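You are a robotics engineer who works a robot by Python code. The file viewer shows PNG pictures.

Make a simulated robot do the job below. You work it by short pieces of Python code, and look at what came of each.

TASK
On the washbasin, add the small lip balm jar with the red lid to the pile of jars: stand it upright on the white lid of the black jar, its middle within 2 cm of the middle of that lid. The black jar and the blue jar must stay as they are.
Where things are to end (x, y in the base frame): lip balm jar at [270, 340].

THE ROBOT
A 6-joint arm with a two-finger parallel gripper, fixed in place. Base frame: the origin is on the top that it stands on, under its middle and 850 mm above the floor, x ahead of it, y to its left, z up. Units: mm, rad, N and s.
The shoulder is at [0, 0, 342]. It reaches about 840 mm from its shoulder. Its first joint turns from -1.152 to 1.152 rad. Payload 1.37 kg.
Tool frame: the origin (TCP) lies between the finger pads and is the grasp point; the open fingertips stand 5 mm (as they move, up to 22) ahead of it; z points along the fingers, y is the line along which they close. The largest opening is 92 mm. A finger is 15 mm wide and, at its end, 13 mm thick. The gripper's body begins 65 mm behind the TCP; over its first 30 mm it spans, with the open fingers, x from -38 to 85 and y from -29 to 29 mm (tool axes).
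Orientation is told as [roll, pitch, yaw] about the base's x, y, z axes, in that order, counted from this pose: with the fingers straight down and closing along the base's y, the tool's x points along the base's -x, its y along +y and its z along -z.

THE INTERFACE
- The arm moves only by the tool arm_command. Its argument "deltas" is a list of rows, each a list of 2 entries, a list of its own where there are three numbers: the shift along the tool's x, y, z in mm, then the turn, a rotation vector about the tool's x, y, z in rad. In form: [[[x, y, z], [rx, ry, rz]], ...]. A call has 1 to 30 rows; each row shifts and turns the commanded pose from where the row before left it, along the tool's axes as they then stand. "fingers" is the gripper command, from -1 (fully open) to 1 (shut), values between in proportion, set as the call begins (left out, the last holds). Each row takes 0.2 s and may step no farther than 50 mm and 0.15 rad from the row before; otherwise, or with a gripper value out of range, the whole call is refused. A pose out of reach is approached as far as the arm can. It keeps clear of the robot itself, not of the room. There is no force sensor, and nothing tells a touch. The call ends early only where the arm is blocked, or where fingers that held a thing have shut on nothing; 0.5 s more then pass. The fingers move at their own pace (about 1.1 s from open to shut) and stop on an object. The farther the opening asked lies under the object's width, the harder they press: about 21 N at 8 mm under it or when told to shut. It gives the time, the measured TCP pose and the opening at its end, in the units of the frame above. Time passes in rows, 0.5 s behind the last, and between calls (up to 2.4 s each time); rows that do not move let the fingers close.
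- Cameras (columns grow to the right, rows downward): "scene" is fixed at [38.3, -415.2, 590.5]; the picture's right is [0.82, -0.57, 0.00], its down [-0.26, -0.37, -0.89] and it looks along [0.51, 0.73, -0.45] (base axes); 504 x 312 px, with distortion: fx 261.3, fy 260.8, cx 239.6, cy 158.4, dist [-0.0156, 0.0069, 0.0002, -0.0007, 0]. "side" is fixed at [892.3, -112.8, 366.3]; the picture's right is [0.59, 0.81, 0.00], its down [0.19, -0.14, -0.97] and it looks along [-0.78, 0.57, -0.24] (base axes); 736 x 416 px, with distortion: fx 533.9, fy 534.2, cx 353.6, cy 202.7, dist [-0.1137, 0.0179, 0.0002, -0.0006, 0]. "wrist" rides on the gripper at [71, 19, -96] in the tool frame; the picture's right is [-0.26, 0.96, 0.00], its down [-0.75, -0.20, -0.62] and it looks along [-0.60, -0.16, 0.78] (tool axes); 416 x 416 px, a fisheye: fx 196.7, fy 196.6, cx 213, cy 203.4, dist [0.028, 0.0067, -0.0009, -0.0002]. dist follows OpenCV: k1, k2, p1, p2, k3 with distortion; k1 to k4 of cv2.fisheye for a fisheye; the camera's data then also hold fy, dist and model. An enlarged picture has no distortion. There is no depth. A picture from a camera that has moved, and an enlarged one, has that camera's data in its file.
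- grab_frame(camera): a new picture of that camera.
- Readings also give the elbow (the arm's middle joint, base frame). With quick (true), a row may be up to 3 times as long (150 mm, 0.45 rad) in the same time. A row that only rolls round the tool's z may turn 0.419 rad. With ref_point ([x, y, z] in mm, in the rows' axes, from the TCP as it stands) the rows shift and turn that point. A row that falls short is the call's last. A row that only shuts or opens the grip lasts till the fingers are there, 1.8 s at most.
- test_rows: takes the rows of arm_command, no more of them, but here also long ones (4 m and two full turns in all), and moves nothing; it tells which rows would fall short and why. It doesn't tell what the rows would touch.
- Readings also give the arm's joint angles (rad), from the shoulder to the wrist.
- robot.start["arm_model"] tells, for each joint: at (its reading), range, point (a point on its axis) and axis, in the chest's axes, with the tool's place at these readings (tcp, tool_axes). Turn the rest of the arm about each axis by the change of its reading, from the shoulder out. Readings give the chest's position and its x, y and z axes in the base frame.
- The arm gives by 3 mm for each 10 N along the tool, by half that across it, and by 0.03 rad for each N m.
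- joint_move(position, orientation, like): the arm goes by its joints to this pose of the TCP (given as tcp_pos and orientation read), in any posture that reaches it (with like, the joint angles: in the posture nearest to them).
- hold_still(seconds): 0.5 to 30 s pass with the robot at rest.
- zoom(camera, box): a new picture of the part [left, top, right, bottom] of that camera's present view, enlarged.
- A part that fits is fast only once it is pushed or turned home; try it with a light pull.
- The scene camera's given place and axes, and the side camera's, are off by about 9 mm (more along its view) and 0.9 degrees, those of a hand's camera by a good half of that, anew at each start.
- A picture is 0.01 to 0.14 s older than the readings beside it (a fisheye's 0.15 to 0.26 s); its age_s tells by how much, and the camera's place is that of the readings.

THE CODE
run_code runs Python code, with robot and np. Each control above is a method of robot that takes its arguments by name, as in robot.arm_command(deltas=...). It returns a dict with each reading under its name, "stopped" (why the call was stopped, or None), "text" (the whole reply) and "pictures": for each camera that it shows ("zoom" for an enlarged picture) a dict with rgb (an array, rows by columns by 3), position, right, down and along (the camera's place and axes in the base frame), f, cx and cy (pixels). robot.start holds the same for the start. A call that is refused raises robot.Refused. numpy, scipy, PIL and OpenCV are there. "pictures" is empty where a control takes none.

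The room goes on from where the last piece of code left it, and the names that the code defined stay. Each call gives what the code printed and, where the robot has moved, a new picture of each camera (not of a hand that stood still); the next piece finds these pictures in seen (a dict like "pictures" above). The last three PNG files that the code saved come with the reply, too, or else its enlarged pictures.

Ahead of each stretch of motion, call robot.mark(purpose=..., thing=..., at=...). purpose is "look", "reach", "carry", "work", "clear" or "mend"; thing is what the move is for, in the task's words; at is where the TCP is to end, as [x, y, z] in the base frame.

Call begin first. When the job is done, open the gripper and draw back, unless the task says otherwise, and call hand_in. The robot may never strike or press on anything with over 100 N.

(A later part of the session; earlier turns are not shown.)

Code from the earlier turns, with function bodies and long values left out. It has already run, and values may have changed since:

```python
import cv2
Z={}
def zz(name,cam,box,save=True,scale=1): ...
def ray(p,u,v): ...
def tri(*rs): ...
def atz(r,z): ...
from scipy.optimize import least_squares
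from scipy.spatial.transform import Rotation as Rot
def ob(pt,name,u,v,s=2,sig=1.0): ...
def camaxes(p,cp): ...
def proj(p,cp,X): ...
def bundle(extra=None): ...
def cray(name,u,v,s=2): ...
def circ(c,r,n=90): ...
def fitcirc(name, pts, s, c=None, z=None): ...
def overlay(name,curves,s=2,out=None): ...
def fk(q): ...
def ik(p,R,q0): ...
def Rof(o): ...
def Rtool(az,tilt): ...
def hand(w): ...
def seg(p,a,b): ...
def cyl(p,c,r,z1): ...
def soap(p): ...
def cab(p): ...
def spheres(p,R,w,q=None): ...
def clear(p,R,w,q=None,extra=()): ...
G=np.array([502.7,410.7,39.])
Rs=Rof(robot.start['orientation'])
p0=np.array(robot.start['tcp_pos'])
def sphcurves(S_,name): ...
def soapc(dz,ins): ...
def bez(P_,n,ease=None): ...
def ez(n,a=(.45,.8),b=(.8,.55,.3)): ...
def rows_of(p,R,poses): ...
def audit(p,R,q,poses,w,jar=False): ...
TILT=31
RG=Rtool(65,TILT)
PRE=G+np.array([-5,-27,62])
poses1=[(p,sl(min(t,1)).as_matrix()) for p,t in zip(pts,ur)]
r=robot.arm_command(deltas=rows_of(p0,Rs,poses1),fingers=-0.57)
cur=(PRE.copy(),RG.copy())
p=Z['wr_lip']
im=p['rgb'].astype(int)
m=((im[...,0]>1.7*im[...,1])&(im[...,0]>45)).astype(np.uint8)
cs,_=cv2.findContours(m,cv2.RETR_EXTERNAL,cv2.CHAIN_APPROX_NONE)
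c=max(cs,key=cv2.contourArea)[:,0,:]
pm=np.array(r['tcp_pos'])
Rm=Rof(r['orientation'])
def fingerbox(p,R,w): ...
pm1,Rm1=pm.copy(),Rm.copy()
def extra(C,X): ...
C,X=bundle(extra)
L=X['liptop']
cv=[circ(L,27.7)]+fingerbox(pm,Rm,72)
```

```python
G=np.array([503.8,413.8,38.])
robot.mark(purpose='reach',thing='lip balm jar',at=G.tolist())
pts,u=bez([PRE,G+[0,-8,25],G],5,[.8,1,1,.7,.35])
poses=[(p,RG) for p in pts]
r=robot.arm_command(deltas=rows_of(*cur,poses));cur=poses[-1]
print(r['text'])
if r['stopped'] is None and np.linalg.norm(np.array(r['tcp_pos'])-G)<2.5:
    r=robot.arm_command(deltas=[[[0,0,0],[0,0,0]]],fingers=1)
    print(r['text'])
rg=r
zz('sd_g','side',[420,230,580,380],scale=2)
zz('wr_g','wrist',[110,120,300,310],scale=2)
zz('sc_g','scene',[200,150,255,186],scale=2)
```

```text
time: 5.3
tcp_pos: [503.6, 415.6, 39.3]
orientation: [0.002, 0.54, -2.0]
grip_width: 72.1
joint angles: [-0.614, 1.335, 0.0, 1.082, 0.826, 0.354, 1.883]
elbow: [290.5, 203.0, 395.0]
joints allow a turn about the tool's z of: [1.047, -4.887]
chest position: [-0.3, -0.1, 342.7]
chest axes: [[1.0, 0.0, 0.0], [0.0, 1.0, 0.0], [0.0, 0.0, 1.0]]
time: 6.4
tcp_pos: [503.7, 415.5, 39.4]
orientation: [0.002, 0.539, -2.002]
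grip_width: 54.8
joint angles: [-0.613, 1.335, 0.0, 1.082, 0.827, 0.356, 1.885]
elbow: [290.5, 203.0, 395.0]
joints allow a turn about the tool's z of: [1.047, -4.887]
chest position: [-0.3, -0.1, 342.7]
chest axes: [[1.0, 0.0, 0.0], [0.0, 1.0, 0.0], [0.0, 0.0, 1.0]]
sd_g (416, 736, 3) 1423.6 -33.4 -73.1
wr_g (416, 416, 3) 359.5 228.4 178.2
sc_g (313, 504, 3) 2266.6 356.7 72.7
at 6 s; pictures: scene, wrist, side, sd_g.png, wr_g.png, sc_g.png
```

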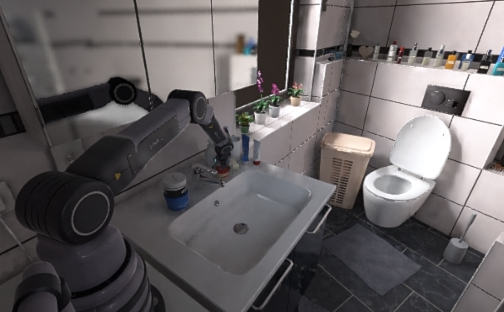

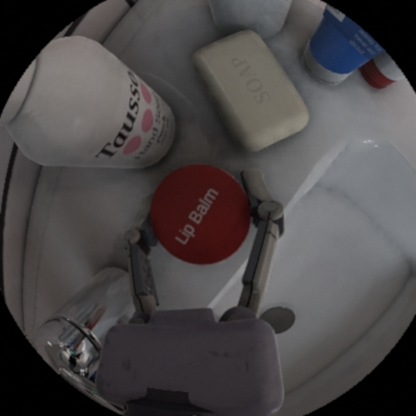

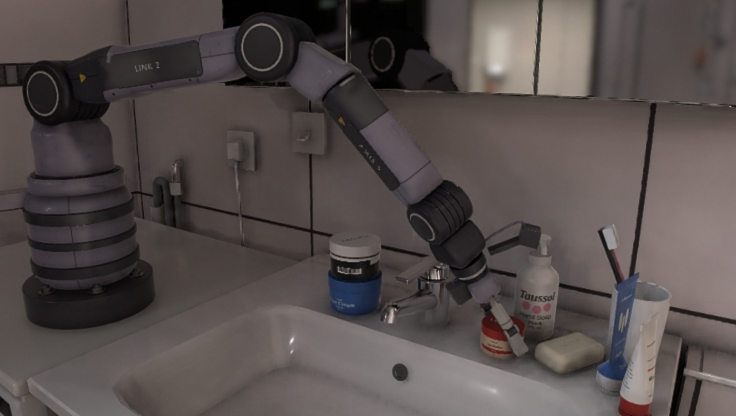

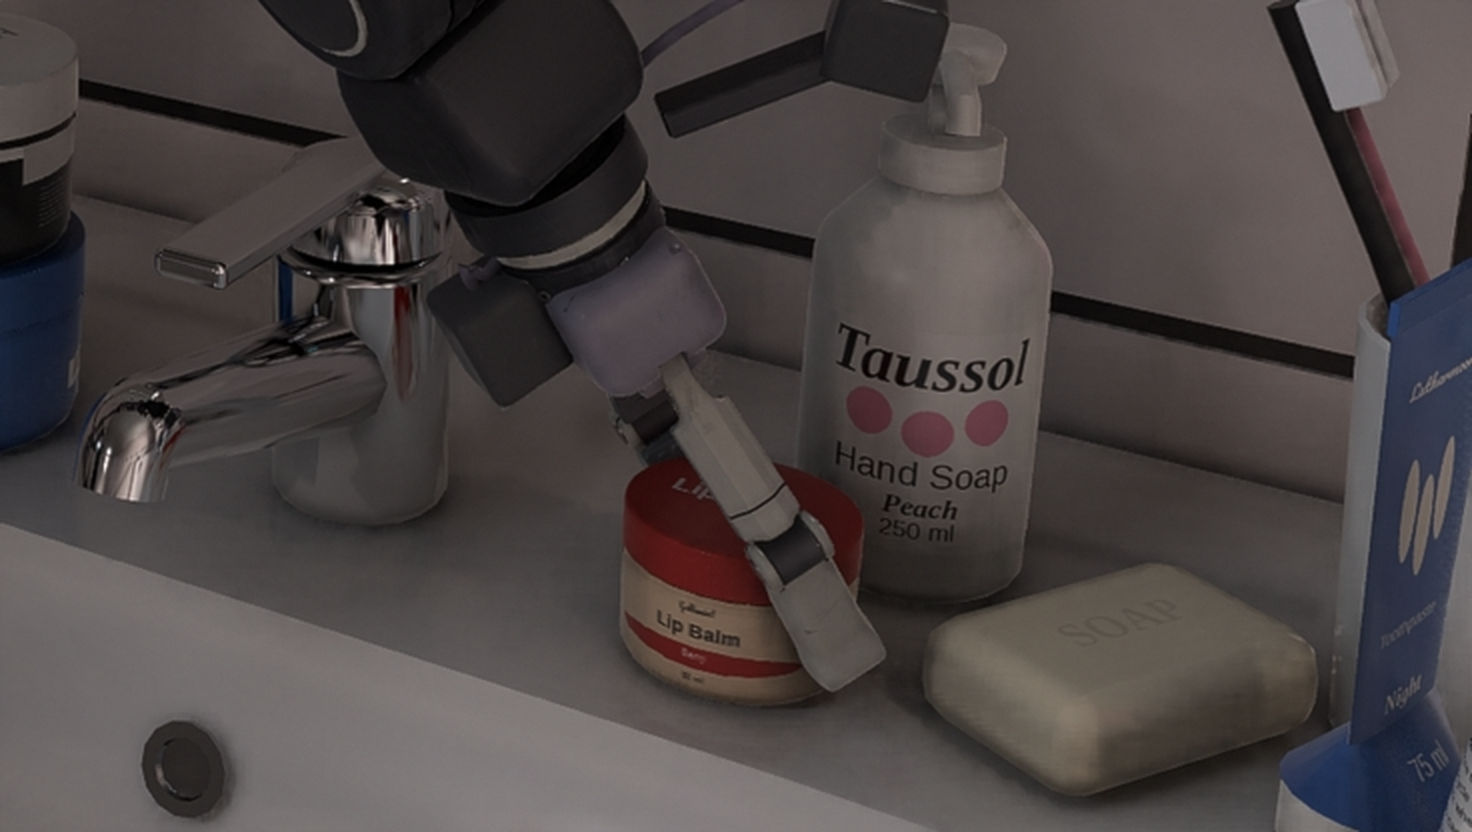

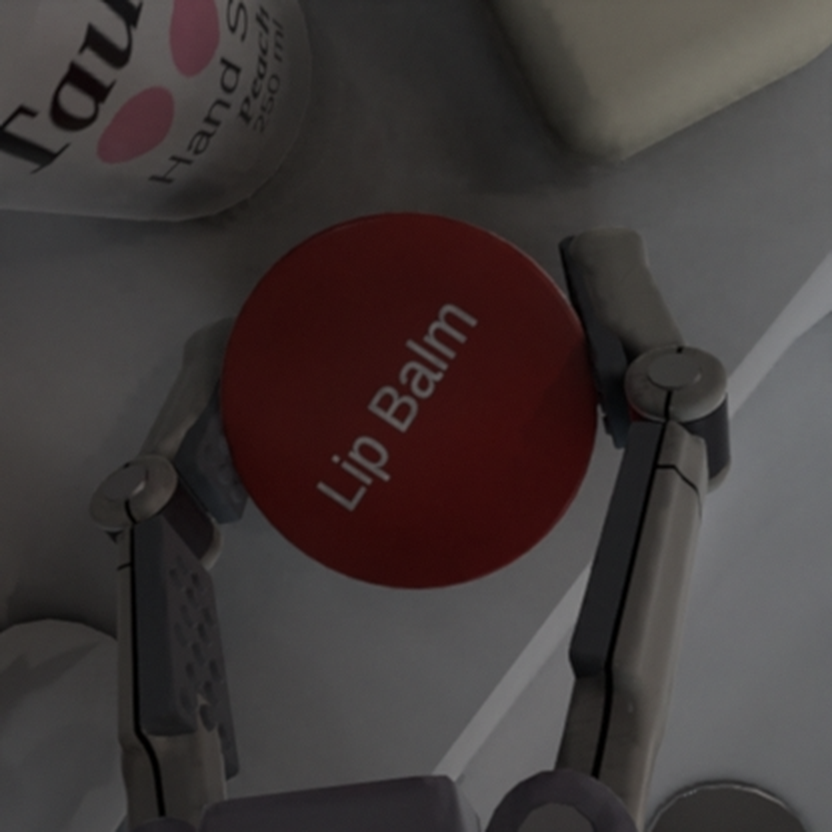

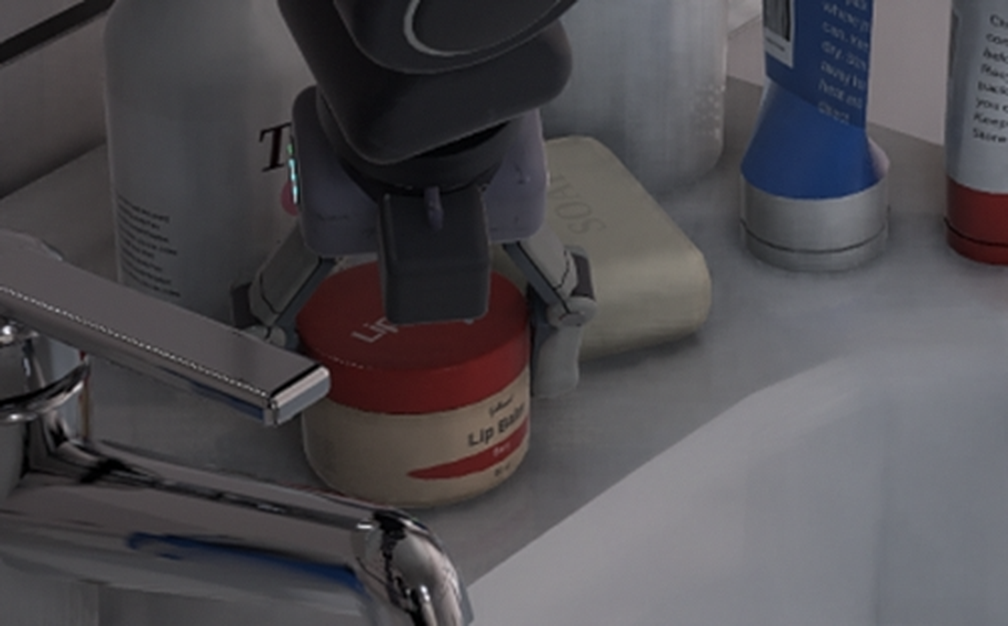

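```python
t2=fitcirc('sd_pile',[(263,57),(290,37),(365,27),(440,37),(474,62),(440,84),(370,91),(295,81)],1,z=118.4);print(t2[0])
print('jar bottom',fitcirc('sd_lip',[(200,288),(235,320),(285,338),(340,344),(390,336),(422,315)],1,c=L)[0])
D=np.array([273.8,339.5,147.4]);H=D+[0,-1,13]
n=14;AZP=92
pts,u=bez([G,G+[0,-5,80],[522,368,205],[400,332,180],[305,318,180],H],n,ez(n))
poses2=[(p,Rtool(65+(AZP-65)*t,TILT)) for p,t in zip(pts,u)]
q3=audit(G,RG,rg['joint angles'],poses2,55,True)
print(robot.test_rows(deltas=rows_of(*cur,poses2))['text'])
```

```text
[272.3 340.7  38.6]
jar bottom [11.  25.6]
[504. 413.  51.] 13 0.018 [-0.61  1.3   1.11  0.83  0.37  1.87] [('soap', 10, 'finger'), ('deck', 11, 'jar'), ('bottle', 19, 'jar')]
[504. 409.  74.] 24 0.032 [-0.6   1.25  1.14  0.81  0.4   1.85] [('soap', 18, 'jar'), ('bottle', 23, 'jar'), ('deck', 34, 'jar')]
[503. 401. 103.] 29 0.04 [-0.58  1.18  1.19  0.8   0.45  1.82] [('bottle', 30, 'jar'), ('tap', 41, 'knuckle'), ('soap', 43, 'jar')]
[496. 391. 129.] 29 0.04 [-0.57  1.1   1.27  0.81  0.47  1.77] [('bottle', 41, 'jar'), ('tap', 45, 'finger'), ('pump', 54, 'jar')]
[481. 378. 151.] 29 0.04 [-0.55  1.02  1.37  0.85  0.48  1.68] [('tap', 38, 'finger'), ('cab', 48, 'cam'), ('bottle', 55, 'jar')]
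[460. 365. 166.] 29 0.04 [-0.55  0.94  1.5   0.92  0.48  1.56] [('tap', 34, 'jar'), ('cab', 41, 'cam'), ('bottle', 74, 'jar')]
[434. 354. 174.] 29 0.04 [-0.55  0.87  1.62  1.02  0.46  1.42] [('tap', 31, 'jar'), ('cab', 37, 'cam'), ('pile', 92, 'finger')]
[406. 345. 178.] 29 0.04 [-0.56  0.82  1.74  1.13  0.45  1.28] [('cab', 34, 'cam'), ('tap', 34, 'jar'), ('pile', 69, 'finger')]
[377. 338. 178.] 29 0.04 [-0.58  0.78  1.85  1.25  0.43  1.12] [('cab', 30, 'cam'), ('tap', 35, 'jar'), ('pile', 47, 'jar')]
[348. 333. 177.] 29 0.04 [-0.6   0.74  1.95  1.38  0.42  0.96] [('cab', 26, 'cam'), ('pile', 30, 'jar'), ('tap', 42, 'jar')]
[319. 330. 173.] 29 0.04 [-0.63  0.72  2.04  1.52  0.42  0.79] [('cab', 22, 'cam'), ('pile', 26, 'jar'), ('tap', 53, 'jar')]
[296. 331. 169.] 24 0.032 [-0.66  0.71  2.1   1.64  0.42  0.66] [('cab', 20, 'cam'), ('pile', 21, 'jar'), ('tap', 66, 'finger')]
[281. 335. 164.] 16 0.022 [-0.69  0.72  2.13  1.72  0.42  0.58] [('pile', 17, 'jar'), ('cab', 20, 'cam'), ('tap', 71, 'finger')]
[274. 338. 160.] 9 0.012 [-0.71  0.73  2.14  1.76  0.42  0.54] [('pile', 13, 'jar'), ('cab', 22, 'cam'), ('tap', 72, 'finger')]
every row is in reach
at 6 s; pictures: scene, wrist, side
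```

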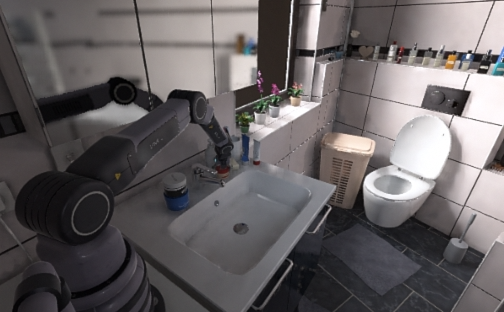

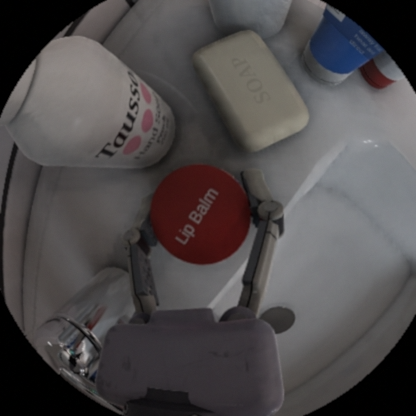

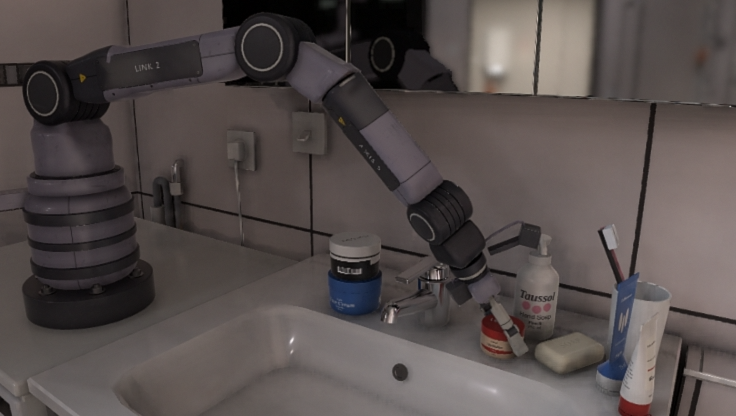

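```python
robot.mark(purpose='carry',thing='lip balm jar',at=D.tolist())
r=robot.arm_command(deltas=rows_of(*cur,poses2));cur=poses2[-1]
print(r['text']);print(H,Rot.from_matrix(Rof(r['orientation'])@cur[1].T).as_rotvec())
zz('sd_h','side',[305,190,405,290],scale=2)
zz('wr_h','wrist',[110,120,300,310],scale=2)
zz('sc_h','scene',[145,150,205,200],scale=2)
```

```text
time: 9.7
tcp_pos: [274.4, 338.9, 160.3]
orientation: [-0.005, 0.539, -1.539]
grip_width: 54.8
joint angles: [-0.709, 0.728, 0.0, 2.138, 1.742, 0.422, 0.56]
elbow: [199.1, 168.0, 589.8]
joints allow a turn about the tool's z of: [2.443, -3.491]
chest position: [-0.3, -0.1, 342.7]
chest axes: [[1.0, 0.0, 0.0], [0.0, 1.0, 0.0], [0.0, 0.0, 1.0]]
[273.8 338.5 160.4] [-0.00219392  0.00421766 -0.00053946]
sd_h (416, 736, 3) 2214.4 362.1 52.5
wr_h (416, 416, 3) 359.5 228.4 178.2
sc_h (313, 504, 3) 1630.0 655.3 52.3
at 10 s; pictures: scene, wrist, side, sd_h.png, wr_h.png, sc_h.png
```

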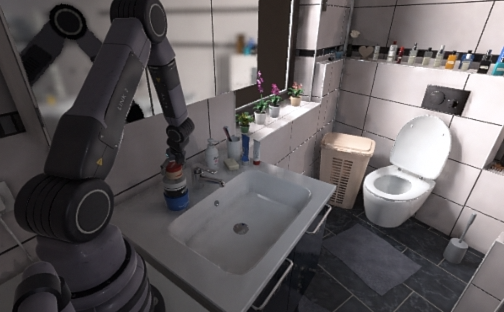

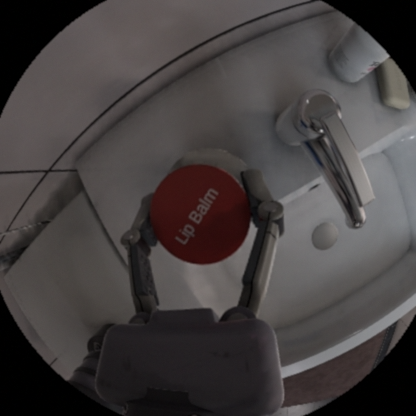

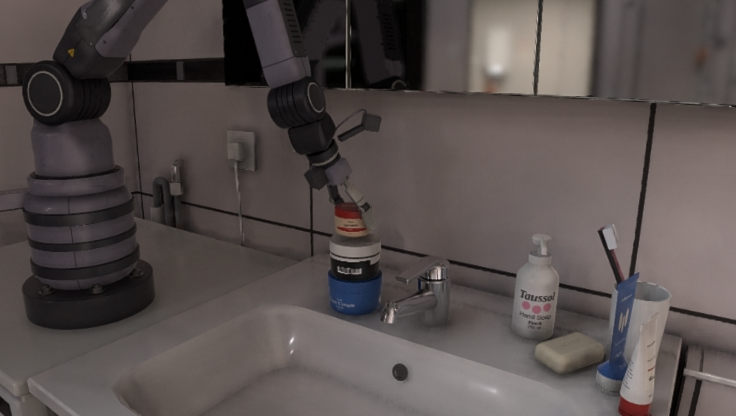

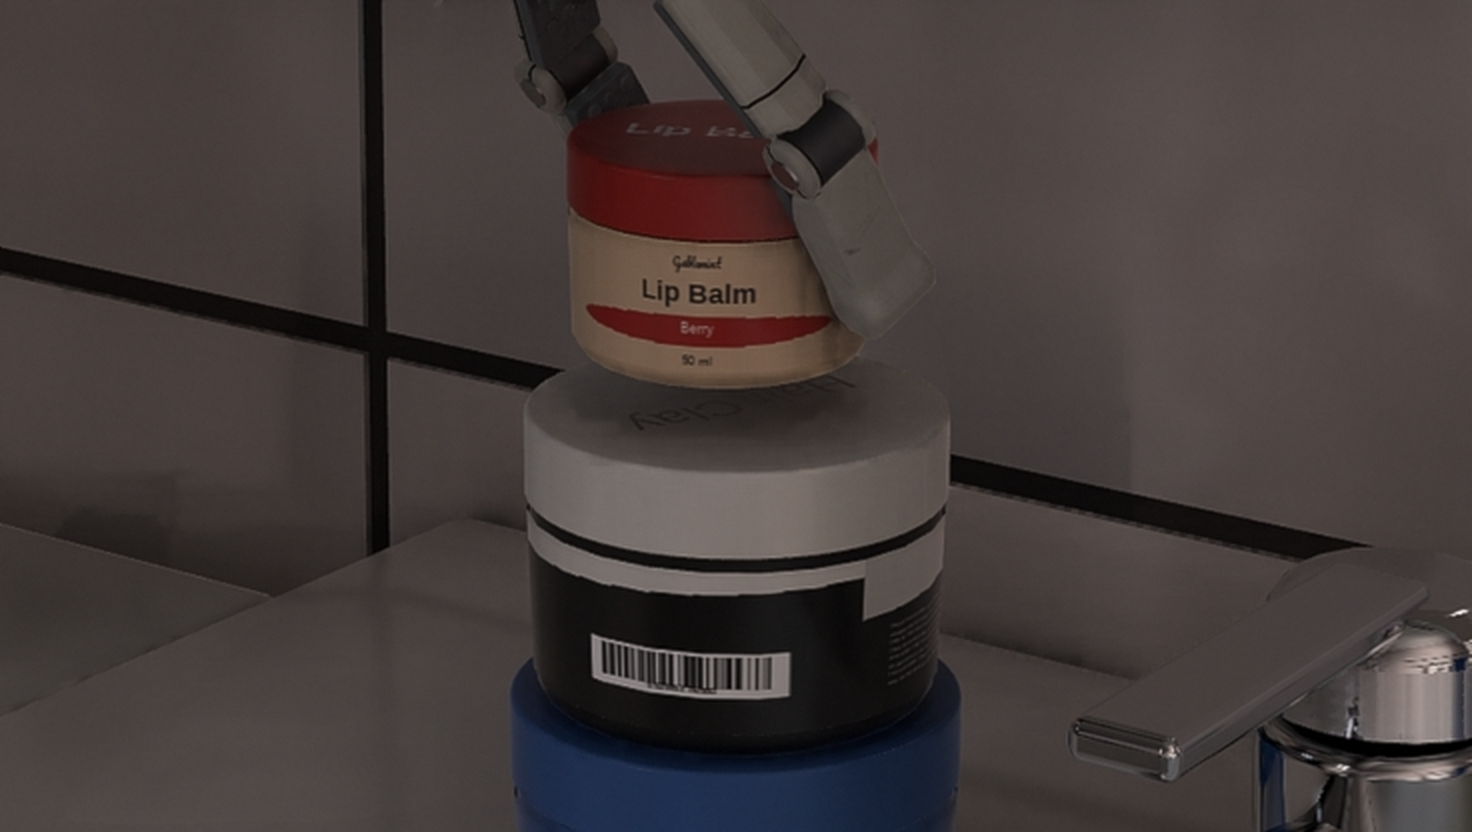

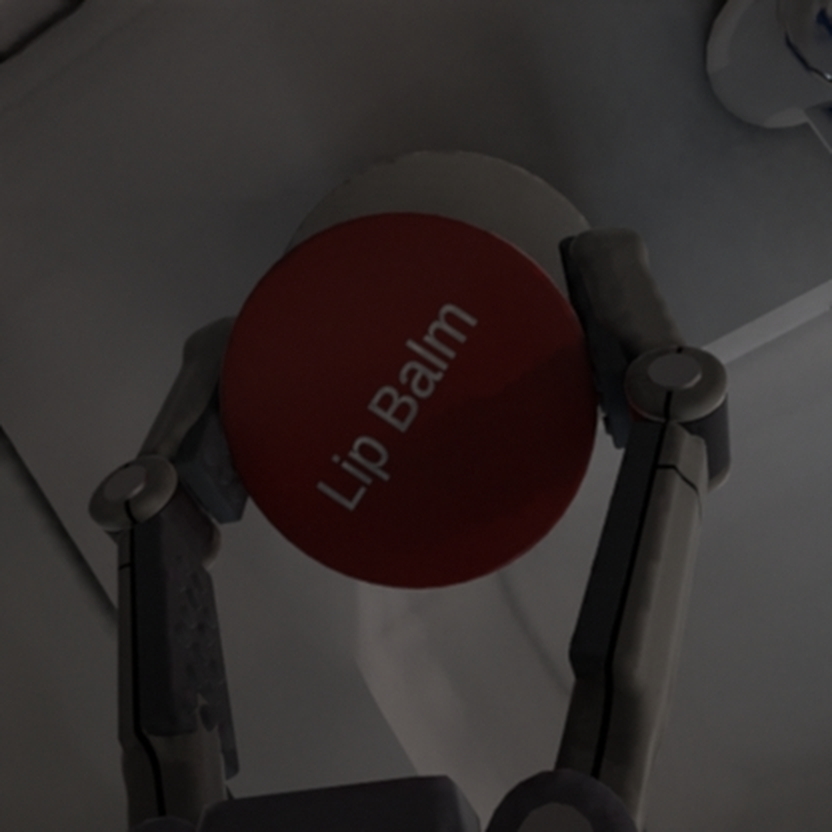

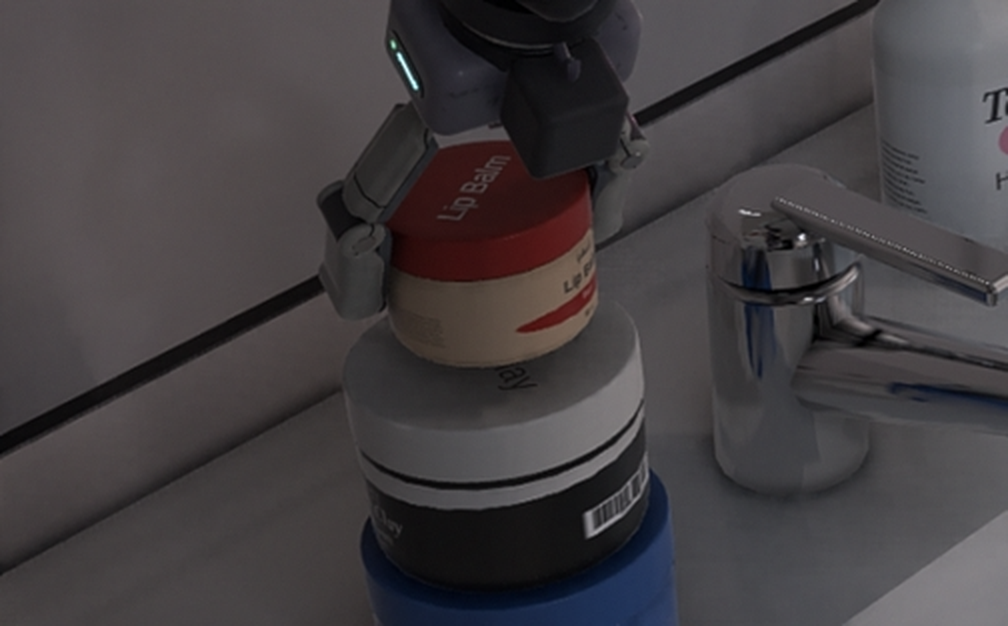

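```python
def fit3(views,x0):
    def res(x):
        out=[]
        for nm,s,pts in views:
            for u,v in pts:
                o,d=cray(nm,u,v,s);Q=o+d*(x[2]-o[2])/d[2];out.append(np.hypot(*(Q[:2]-x[:2]))-x[3])
        return out
    f=least_squares(res,x0);return f.x.round(1),round(float(np.abs(f.fun).max()),1)
lid=fit3([('sd_h',2,[(526,405),(550,378),(900,374),(950,413),(900,452),(800,469),(700,470),(580,450)]),
 ('sc_pile',2,[(281,178),(310,121),(390,85),(460,79),(540,96),(577,138),(540,191),(470,221),(390,231),(320,219)]),
 ('wr_h',2,[(290,245),(340,186),(400,156),(450,151),(520,168),(585,222)])],[273,339,118,38]);print('lid',lid)
bot=fit3([('sd_h',2,[(584,353),(620,373),(670,385),(725,388),(790,383),(840,368),(860,352)]),('sc_h',2,[(400,340),(430,360),(480,367),(530,359),(570,341),(590,318)])],[273,339,131,25]);print('bottom',bot)
top=tri(cray('sd_h',723,137),cray('sc_h',478,190));print('top',top)
cv=[circ(lid[0][:3],lid[0][3]),circ(bot[0][:3],bot[0][3]),circ(top[0],27.5)]
overlay('sd_h',cv);overlay('sc_h',cv)
```

```text
lid (array([273.9, 339.5, 119.1,  38.8]), 2.3)
bottom (array([275.8, 334.4, 132. ,  25.3]), 0.4)
top (array([275.7, 334.4, 170.9]), [0.2, 0.2])
at 10 s; pictures: ov_sd_h.png, ov_sc_h.png
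```

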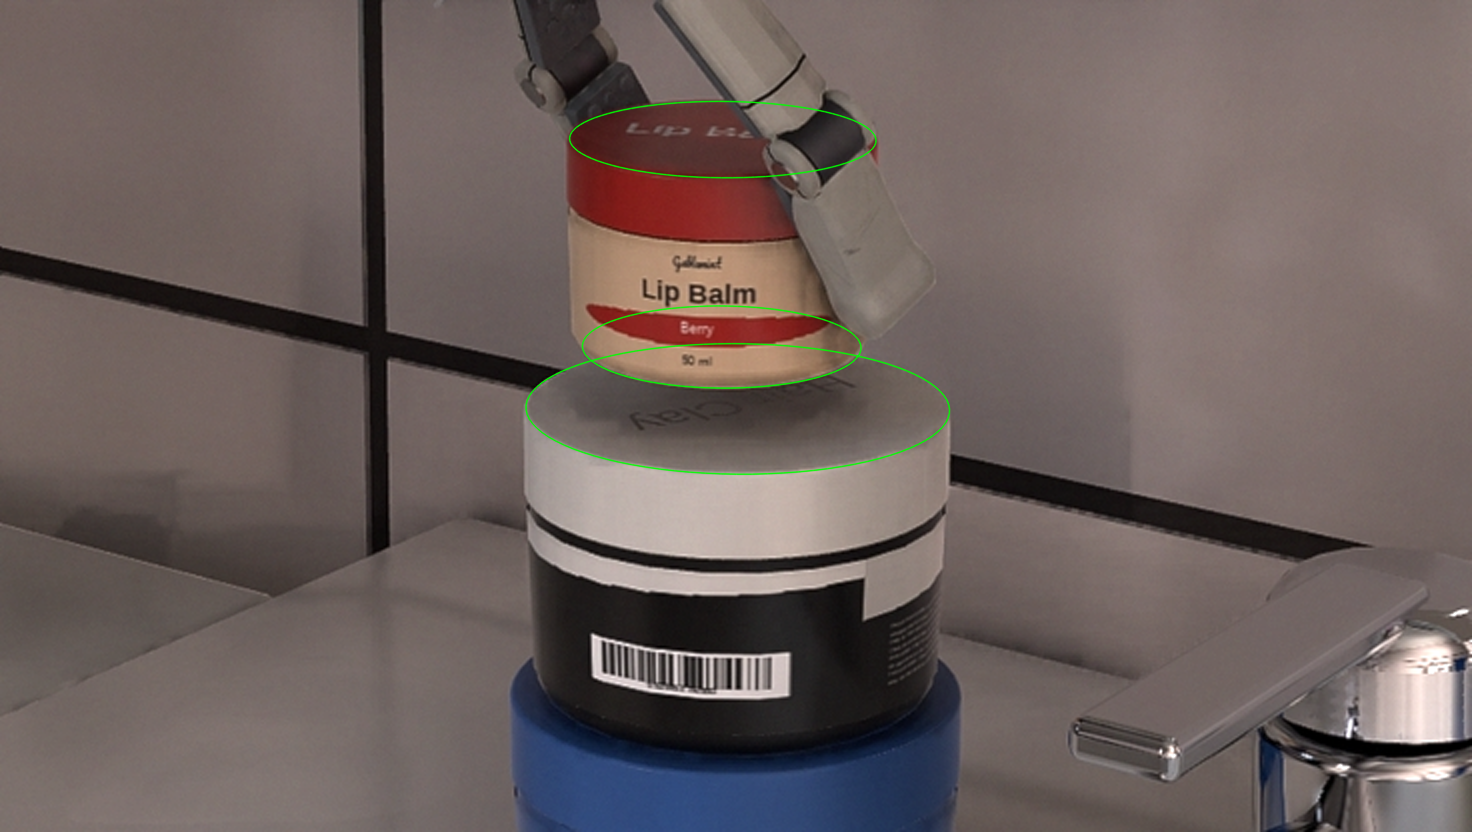

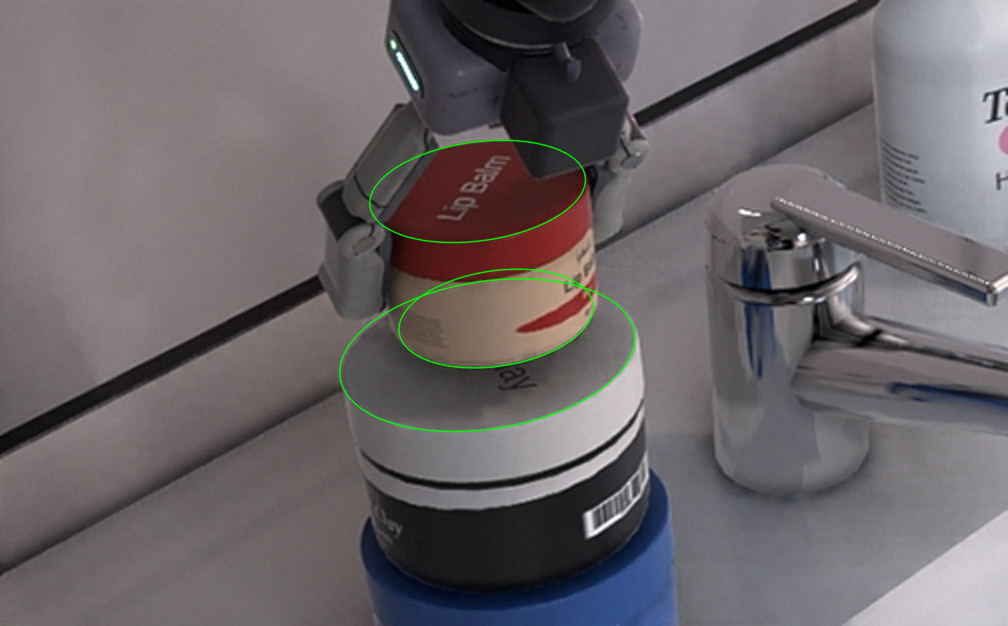

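```python
RP=cur[1];D=H+[-1.3,4.3,-14]
robot.mark(purpose='carry',thing='lip balm jar',at=D.tolist())
poses=[(H+d,RP) for d in np.array([[-1,3.3,-5],[-1.3,4.3,-9.5],[-1.3,4.3,-12.3],[-1.3,4.3,-14]])]
r=robot.arm_command(deltas=rows_of(*cur,poses));cur=poses[-1]
print(r['text'],D)
zz('sd_d','side',[305,190,405,290],scale=2)
zz('wr_d','wrist',[110,120,300,310],scale=2)
zz('sc_d','scene',[145,150,205,200],scale=2)
```

```text
time: 11.0
tcp_pos: [272.9, 343.2, 148.5]
orientation: [0.0, 0.539, -1.535]
grip_width: 54.8
joint angles: [-0.723, 0.763, 0.0, 2.131, 1.826, 0.422, 0.485]
elbow: [203.0, 179.3, 584.1]
joints allow a turn about the tool's z of: [2.443, -3.491]
chest position: [-0.3, -0.1, 342.7]
chest axes: [[1.0, 0.0, 0.0], [0.0, 1.0, 0.0], [0.0, 0.0, 1.0]] [272.5 342.8 146.4]
sd_d (416, 736, 3) 2214.4 362.1 52.5
wr_d (416, 416, 3) 359.5 228.4 178.2
sc_d (313, 504, 3) 1630.0 655.3 52.3
at 11 s; pictures: scene, wrist, side, sd_d.png, wr_d.png, sc_d.png
```

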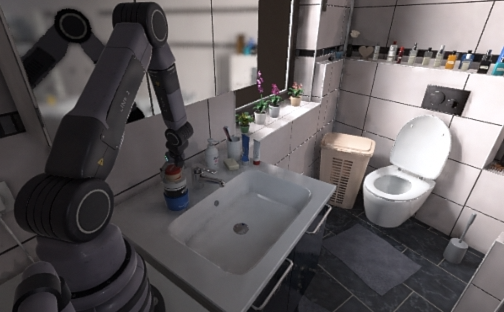

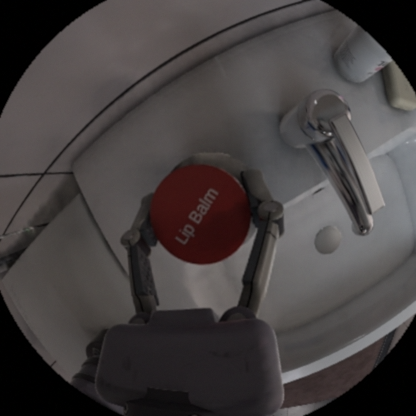

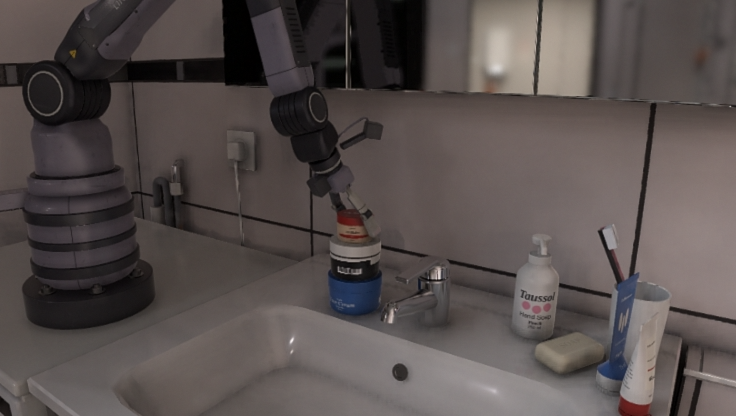

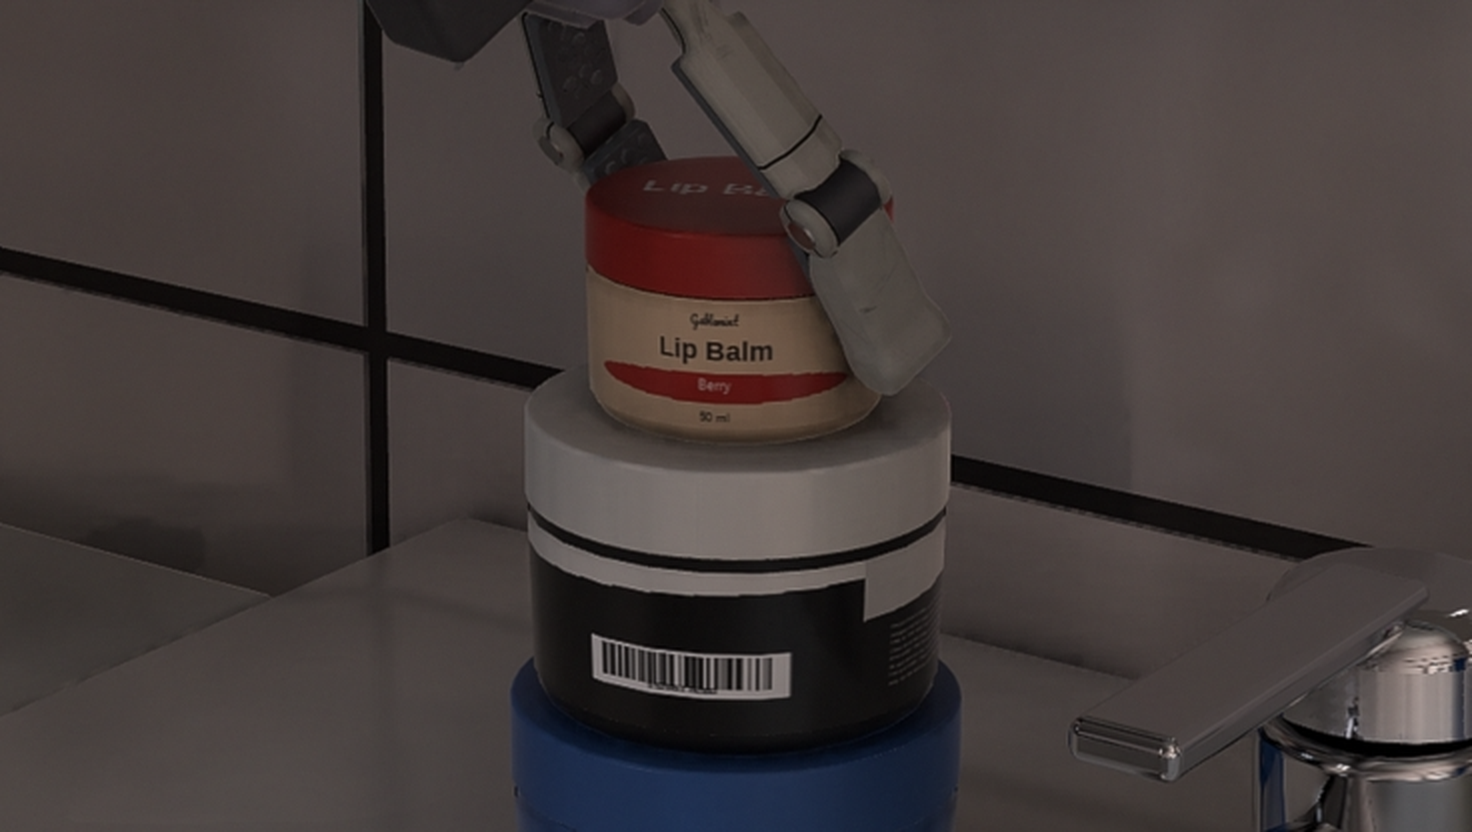

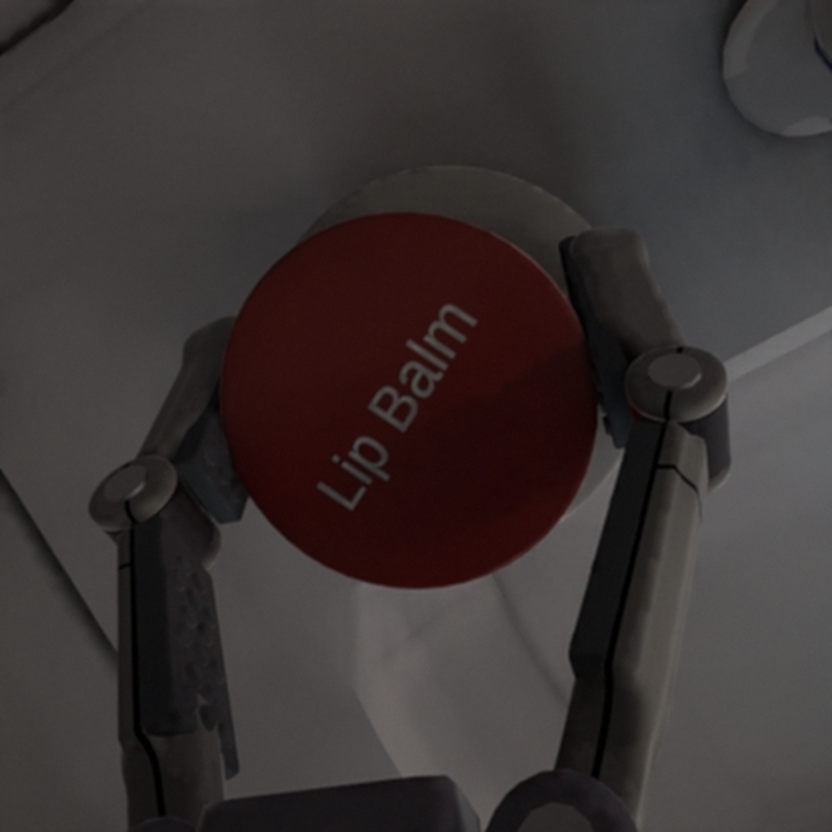

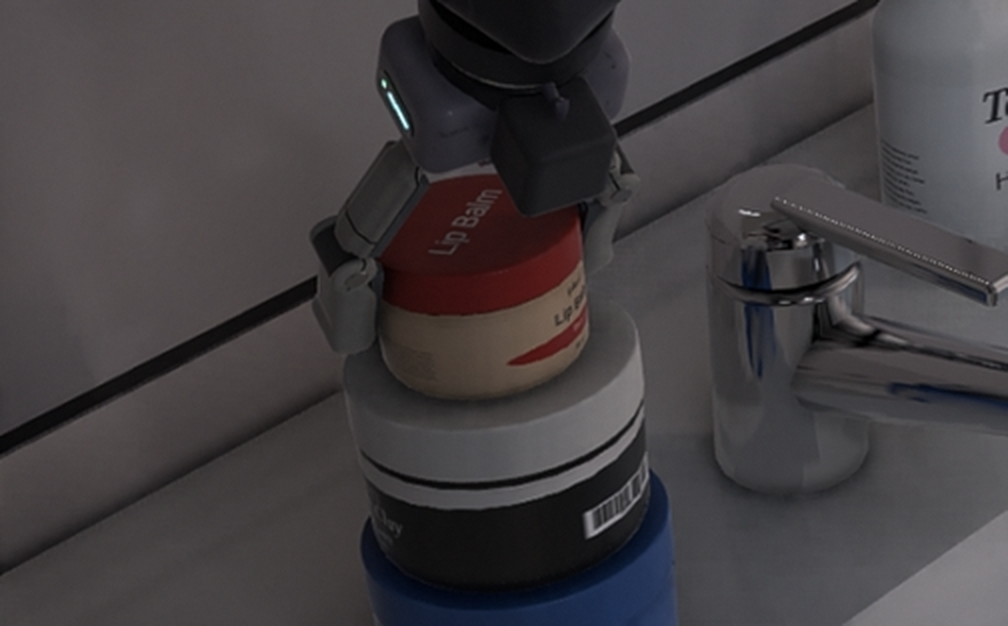

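```python
E=D+[30,-100,65]
pts,u=bez([D,D+[0,-40,28],E],6,[.5,.9,1,1,.8,.45])
poses=[(p,RP) for p in pts]
audit(D,RP,r['joint angles'],poses,84)
tr=robot.test_rows(deltas=rows_of(*cur,poses))['text'];print(tr)
q=r['joint angles'];ok='every row' in tr
for p_,R_ in poses:
    q,_=ik(p_,R_,q);ok&=clear(p_,R_,84,q)['cab'][0]>20 and q[5]>0.25
if ok:
    robot.mark(purpose='clear',thing='lip balm jar',at=E.tolist())
    r=robot.arm_command(deltas=[[[0,0,0],[0,0,0]]],fingers=-0.85);print(r['text'])
    if r['grip_width']>75:
        r=robot.arm_command(deltas=rows_of(*cur,poses),fingers=-1);cur=poses[-1];print(r['text'])
    zz('sd_e','side',[295,200,415,325],scale=2)
    zz('sc_e','scene',[145,155,215,216],scale=2)
    zz('sd_soap2','side',[480,215,700,416],scale=2)
```

```text
[273. 332. 154.] 13 0.0 [-0.7   0.74  2.16  1.81  0.43  0.47] [('pile', 25, 'finger'), ('cab', 29, 'cam'), ('tap', 69, 'finger')]
[276. 312. 167.] 24 0.0 [-0.65  0.69  2.2   1.74  0.44  0.5 ] [('cab', 27, 'cam'), ('pile', 39, 'finger'), ('tap', 86, 'finger')]
[282. 290. 181.] 27 0.0 [-0.59  0.64  2.23  1.64  0.45  0.55] [('cab', 37, 'cam'), ('pile', 56, 'finger'), ('tap', 96, 'finger')]
[290. 269. 195.] 27 0.0 [-0.52  0.6   2.24  1.52  0.47  0.62] [('cab', 55, 'cam'), ('pile', 74, 'finger'), ('tap', 106, 'finger')]
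[298. 252. 206.] 21 0.0 [-0.47  0.56  2.25  1.41  0.49  0.68] [('cab', 73, 'cam'), ('pile', 90, 'finger'), ('tap', 115, 'finger')]
[302. 243. 211.] 12 0.0 [-0.44  0.55  2.24  1.35  0.51  0.71] [('cab', 83, 'cam'), ('pile', 100, 'finger'), ('tap', 122, 'finger')]
every row is in reach
time: 11.9
tcp_pos: [272.5, 343.3, 146.1]
orientation: [0.0, 0.539, -1.535]
grip_width: 84.7
joint angles: [-0.723, 0.768, 0.0, 2.129, 1.836, 0.424, 0.473]
elbow: [203.3, 180.7, 579.6]
joints allow a turn about the tool's z of: [2.443, -3.491]
chest position: [-0.3, -0.1, 342.7]
chest axes: [[1.0, 0.0, 0.0], [0.0, 1.0, 0.0], [0.0, 0.0, 1.0]]
time: 13.6
tcp_pos: [301.8, 242.7, 212.5]
orientation: [0.0, 0.539, -1.535]
grip_width: 91.3
joint angles: [-0.438, 0.545, 0.0, 2.244, 1.346, 0.506, 0.717]
elbow: [193.4, 93.1, 634.6]
joints allow a turn about the tool's z of: [2.269, -3.665]
chest position: [-0.3, -0.1, 342.7]
chest axes: [[1.0, 0.0, 0.0], [0.0, 1.0, 0.0], [0.0, 0.0, 1.0]]
sd_e (416, 736, 3) 1763.8 363.1 8.9
sc_e (313, 504, 3) 1334.2 556.7 17.2
sd_soap2 (416, 736, 3) 1026.0 -70.2 -23.9
at 14 s; pictures: scene, wrist, side, sd_e.png, sc_e.png, sd_soap2.png
```

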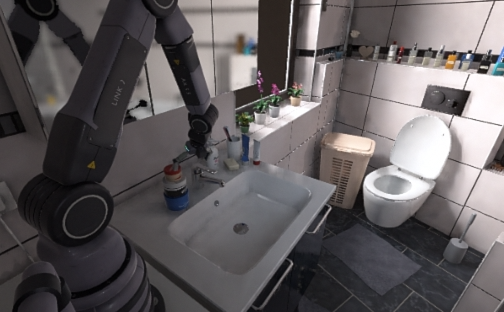

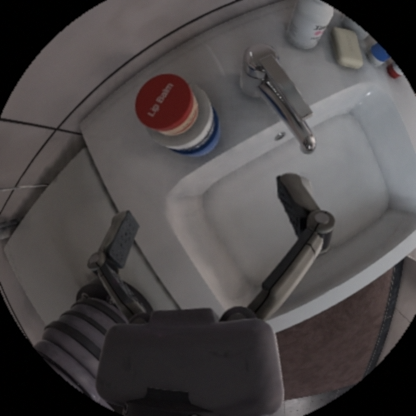

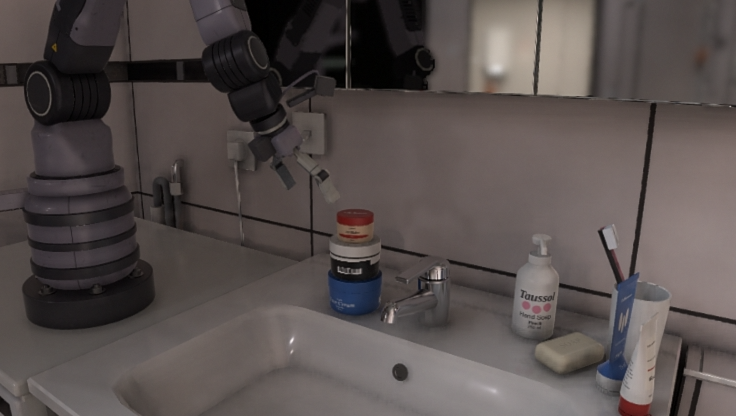

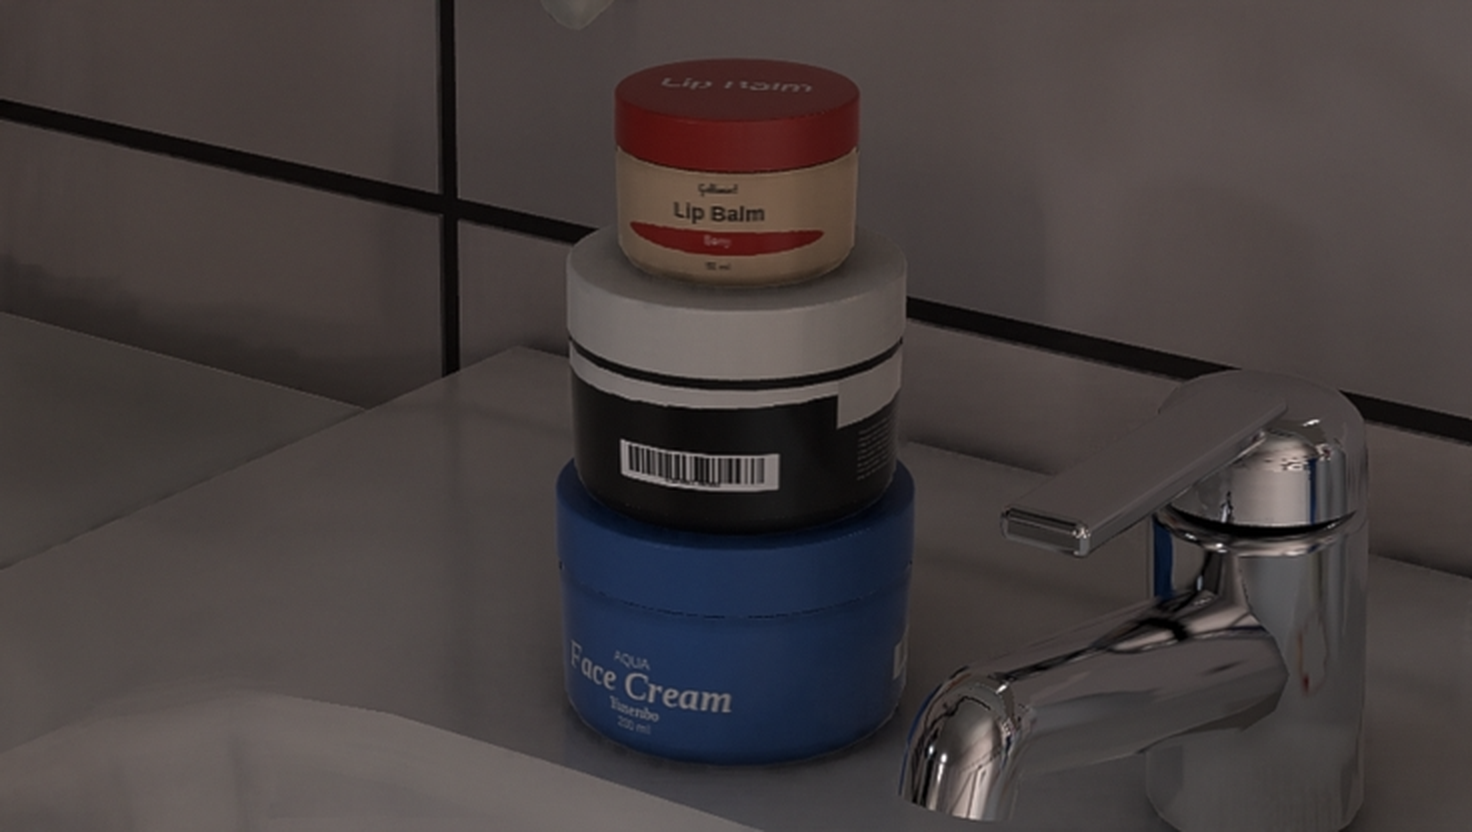

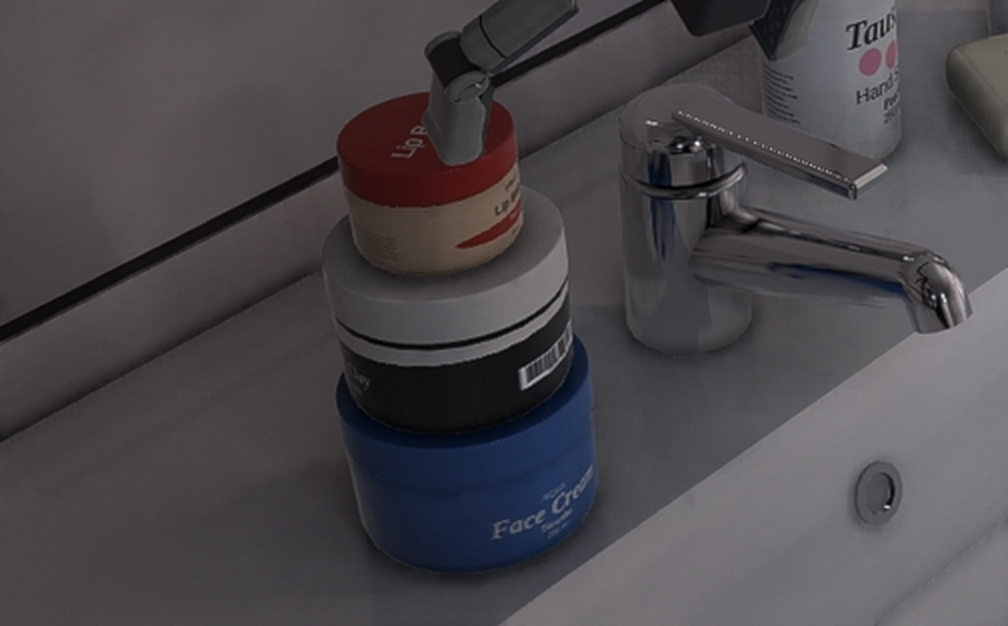

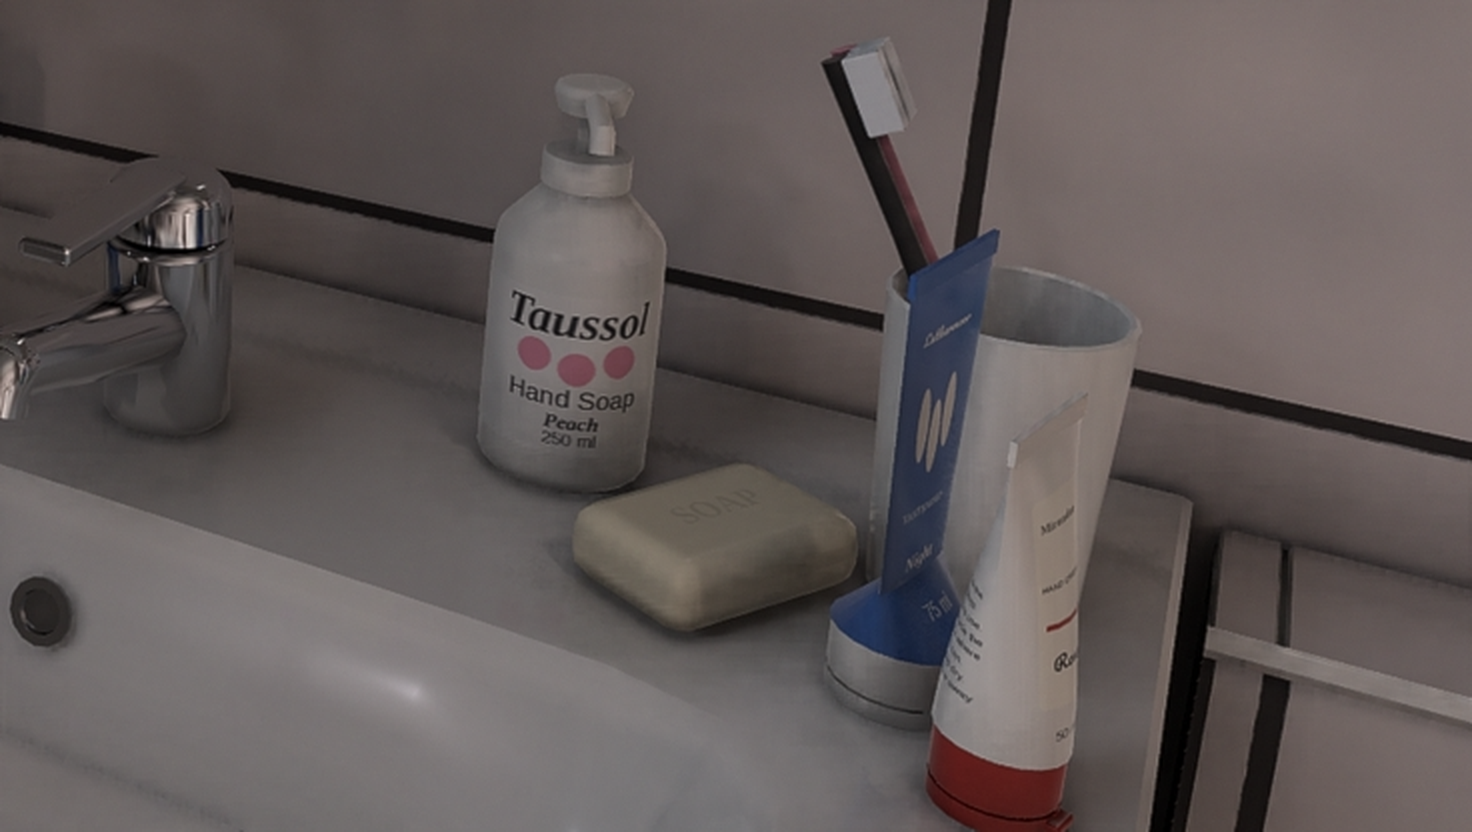

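```python
a_=tri(cray('sd_e',737,89),cray('sc_e',426,133));b_=tri(cray('sd_e',737,259),cray('sc_e',444,245))
print(a_,b_,np.linalg.norm(a_[0][:2]-b_[0][:2]),X['pile'])
```

```text
(array([273.9, 339. , 159. ]), [0.4, 0.4]) (array([274.3, 338.5, 117.7]), [1.3, 1.3]) 0.6403124237433062 [274.46538148 338.65500386 118.44633998]
at 14 s; pictures: none, as the robot has not moved
```

Request:
hand_in()

```text
Handed in.
```

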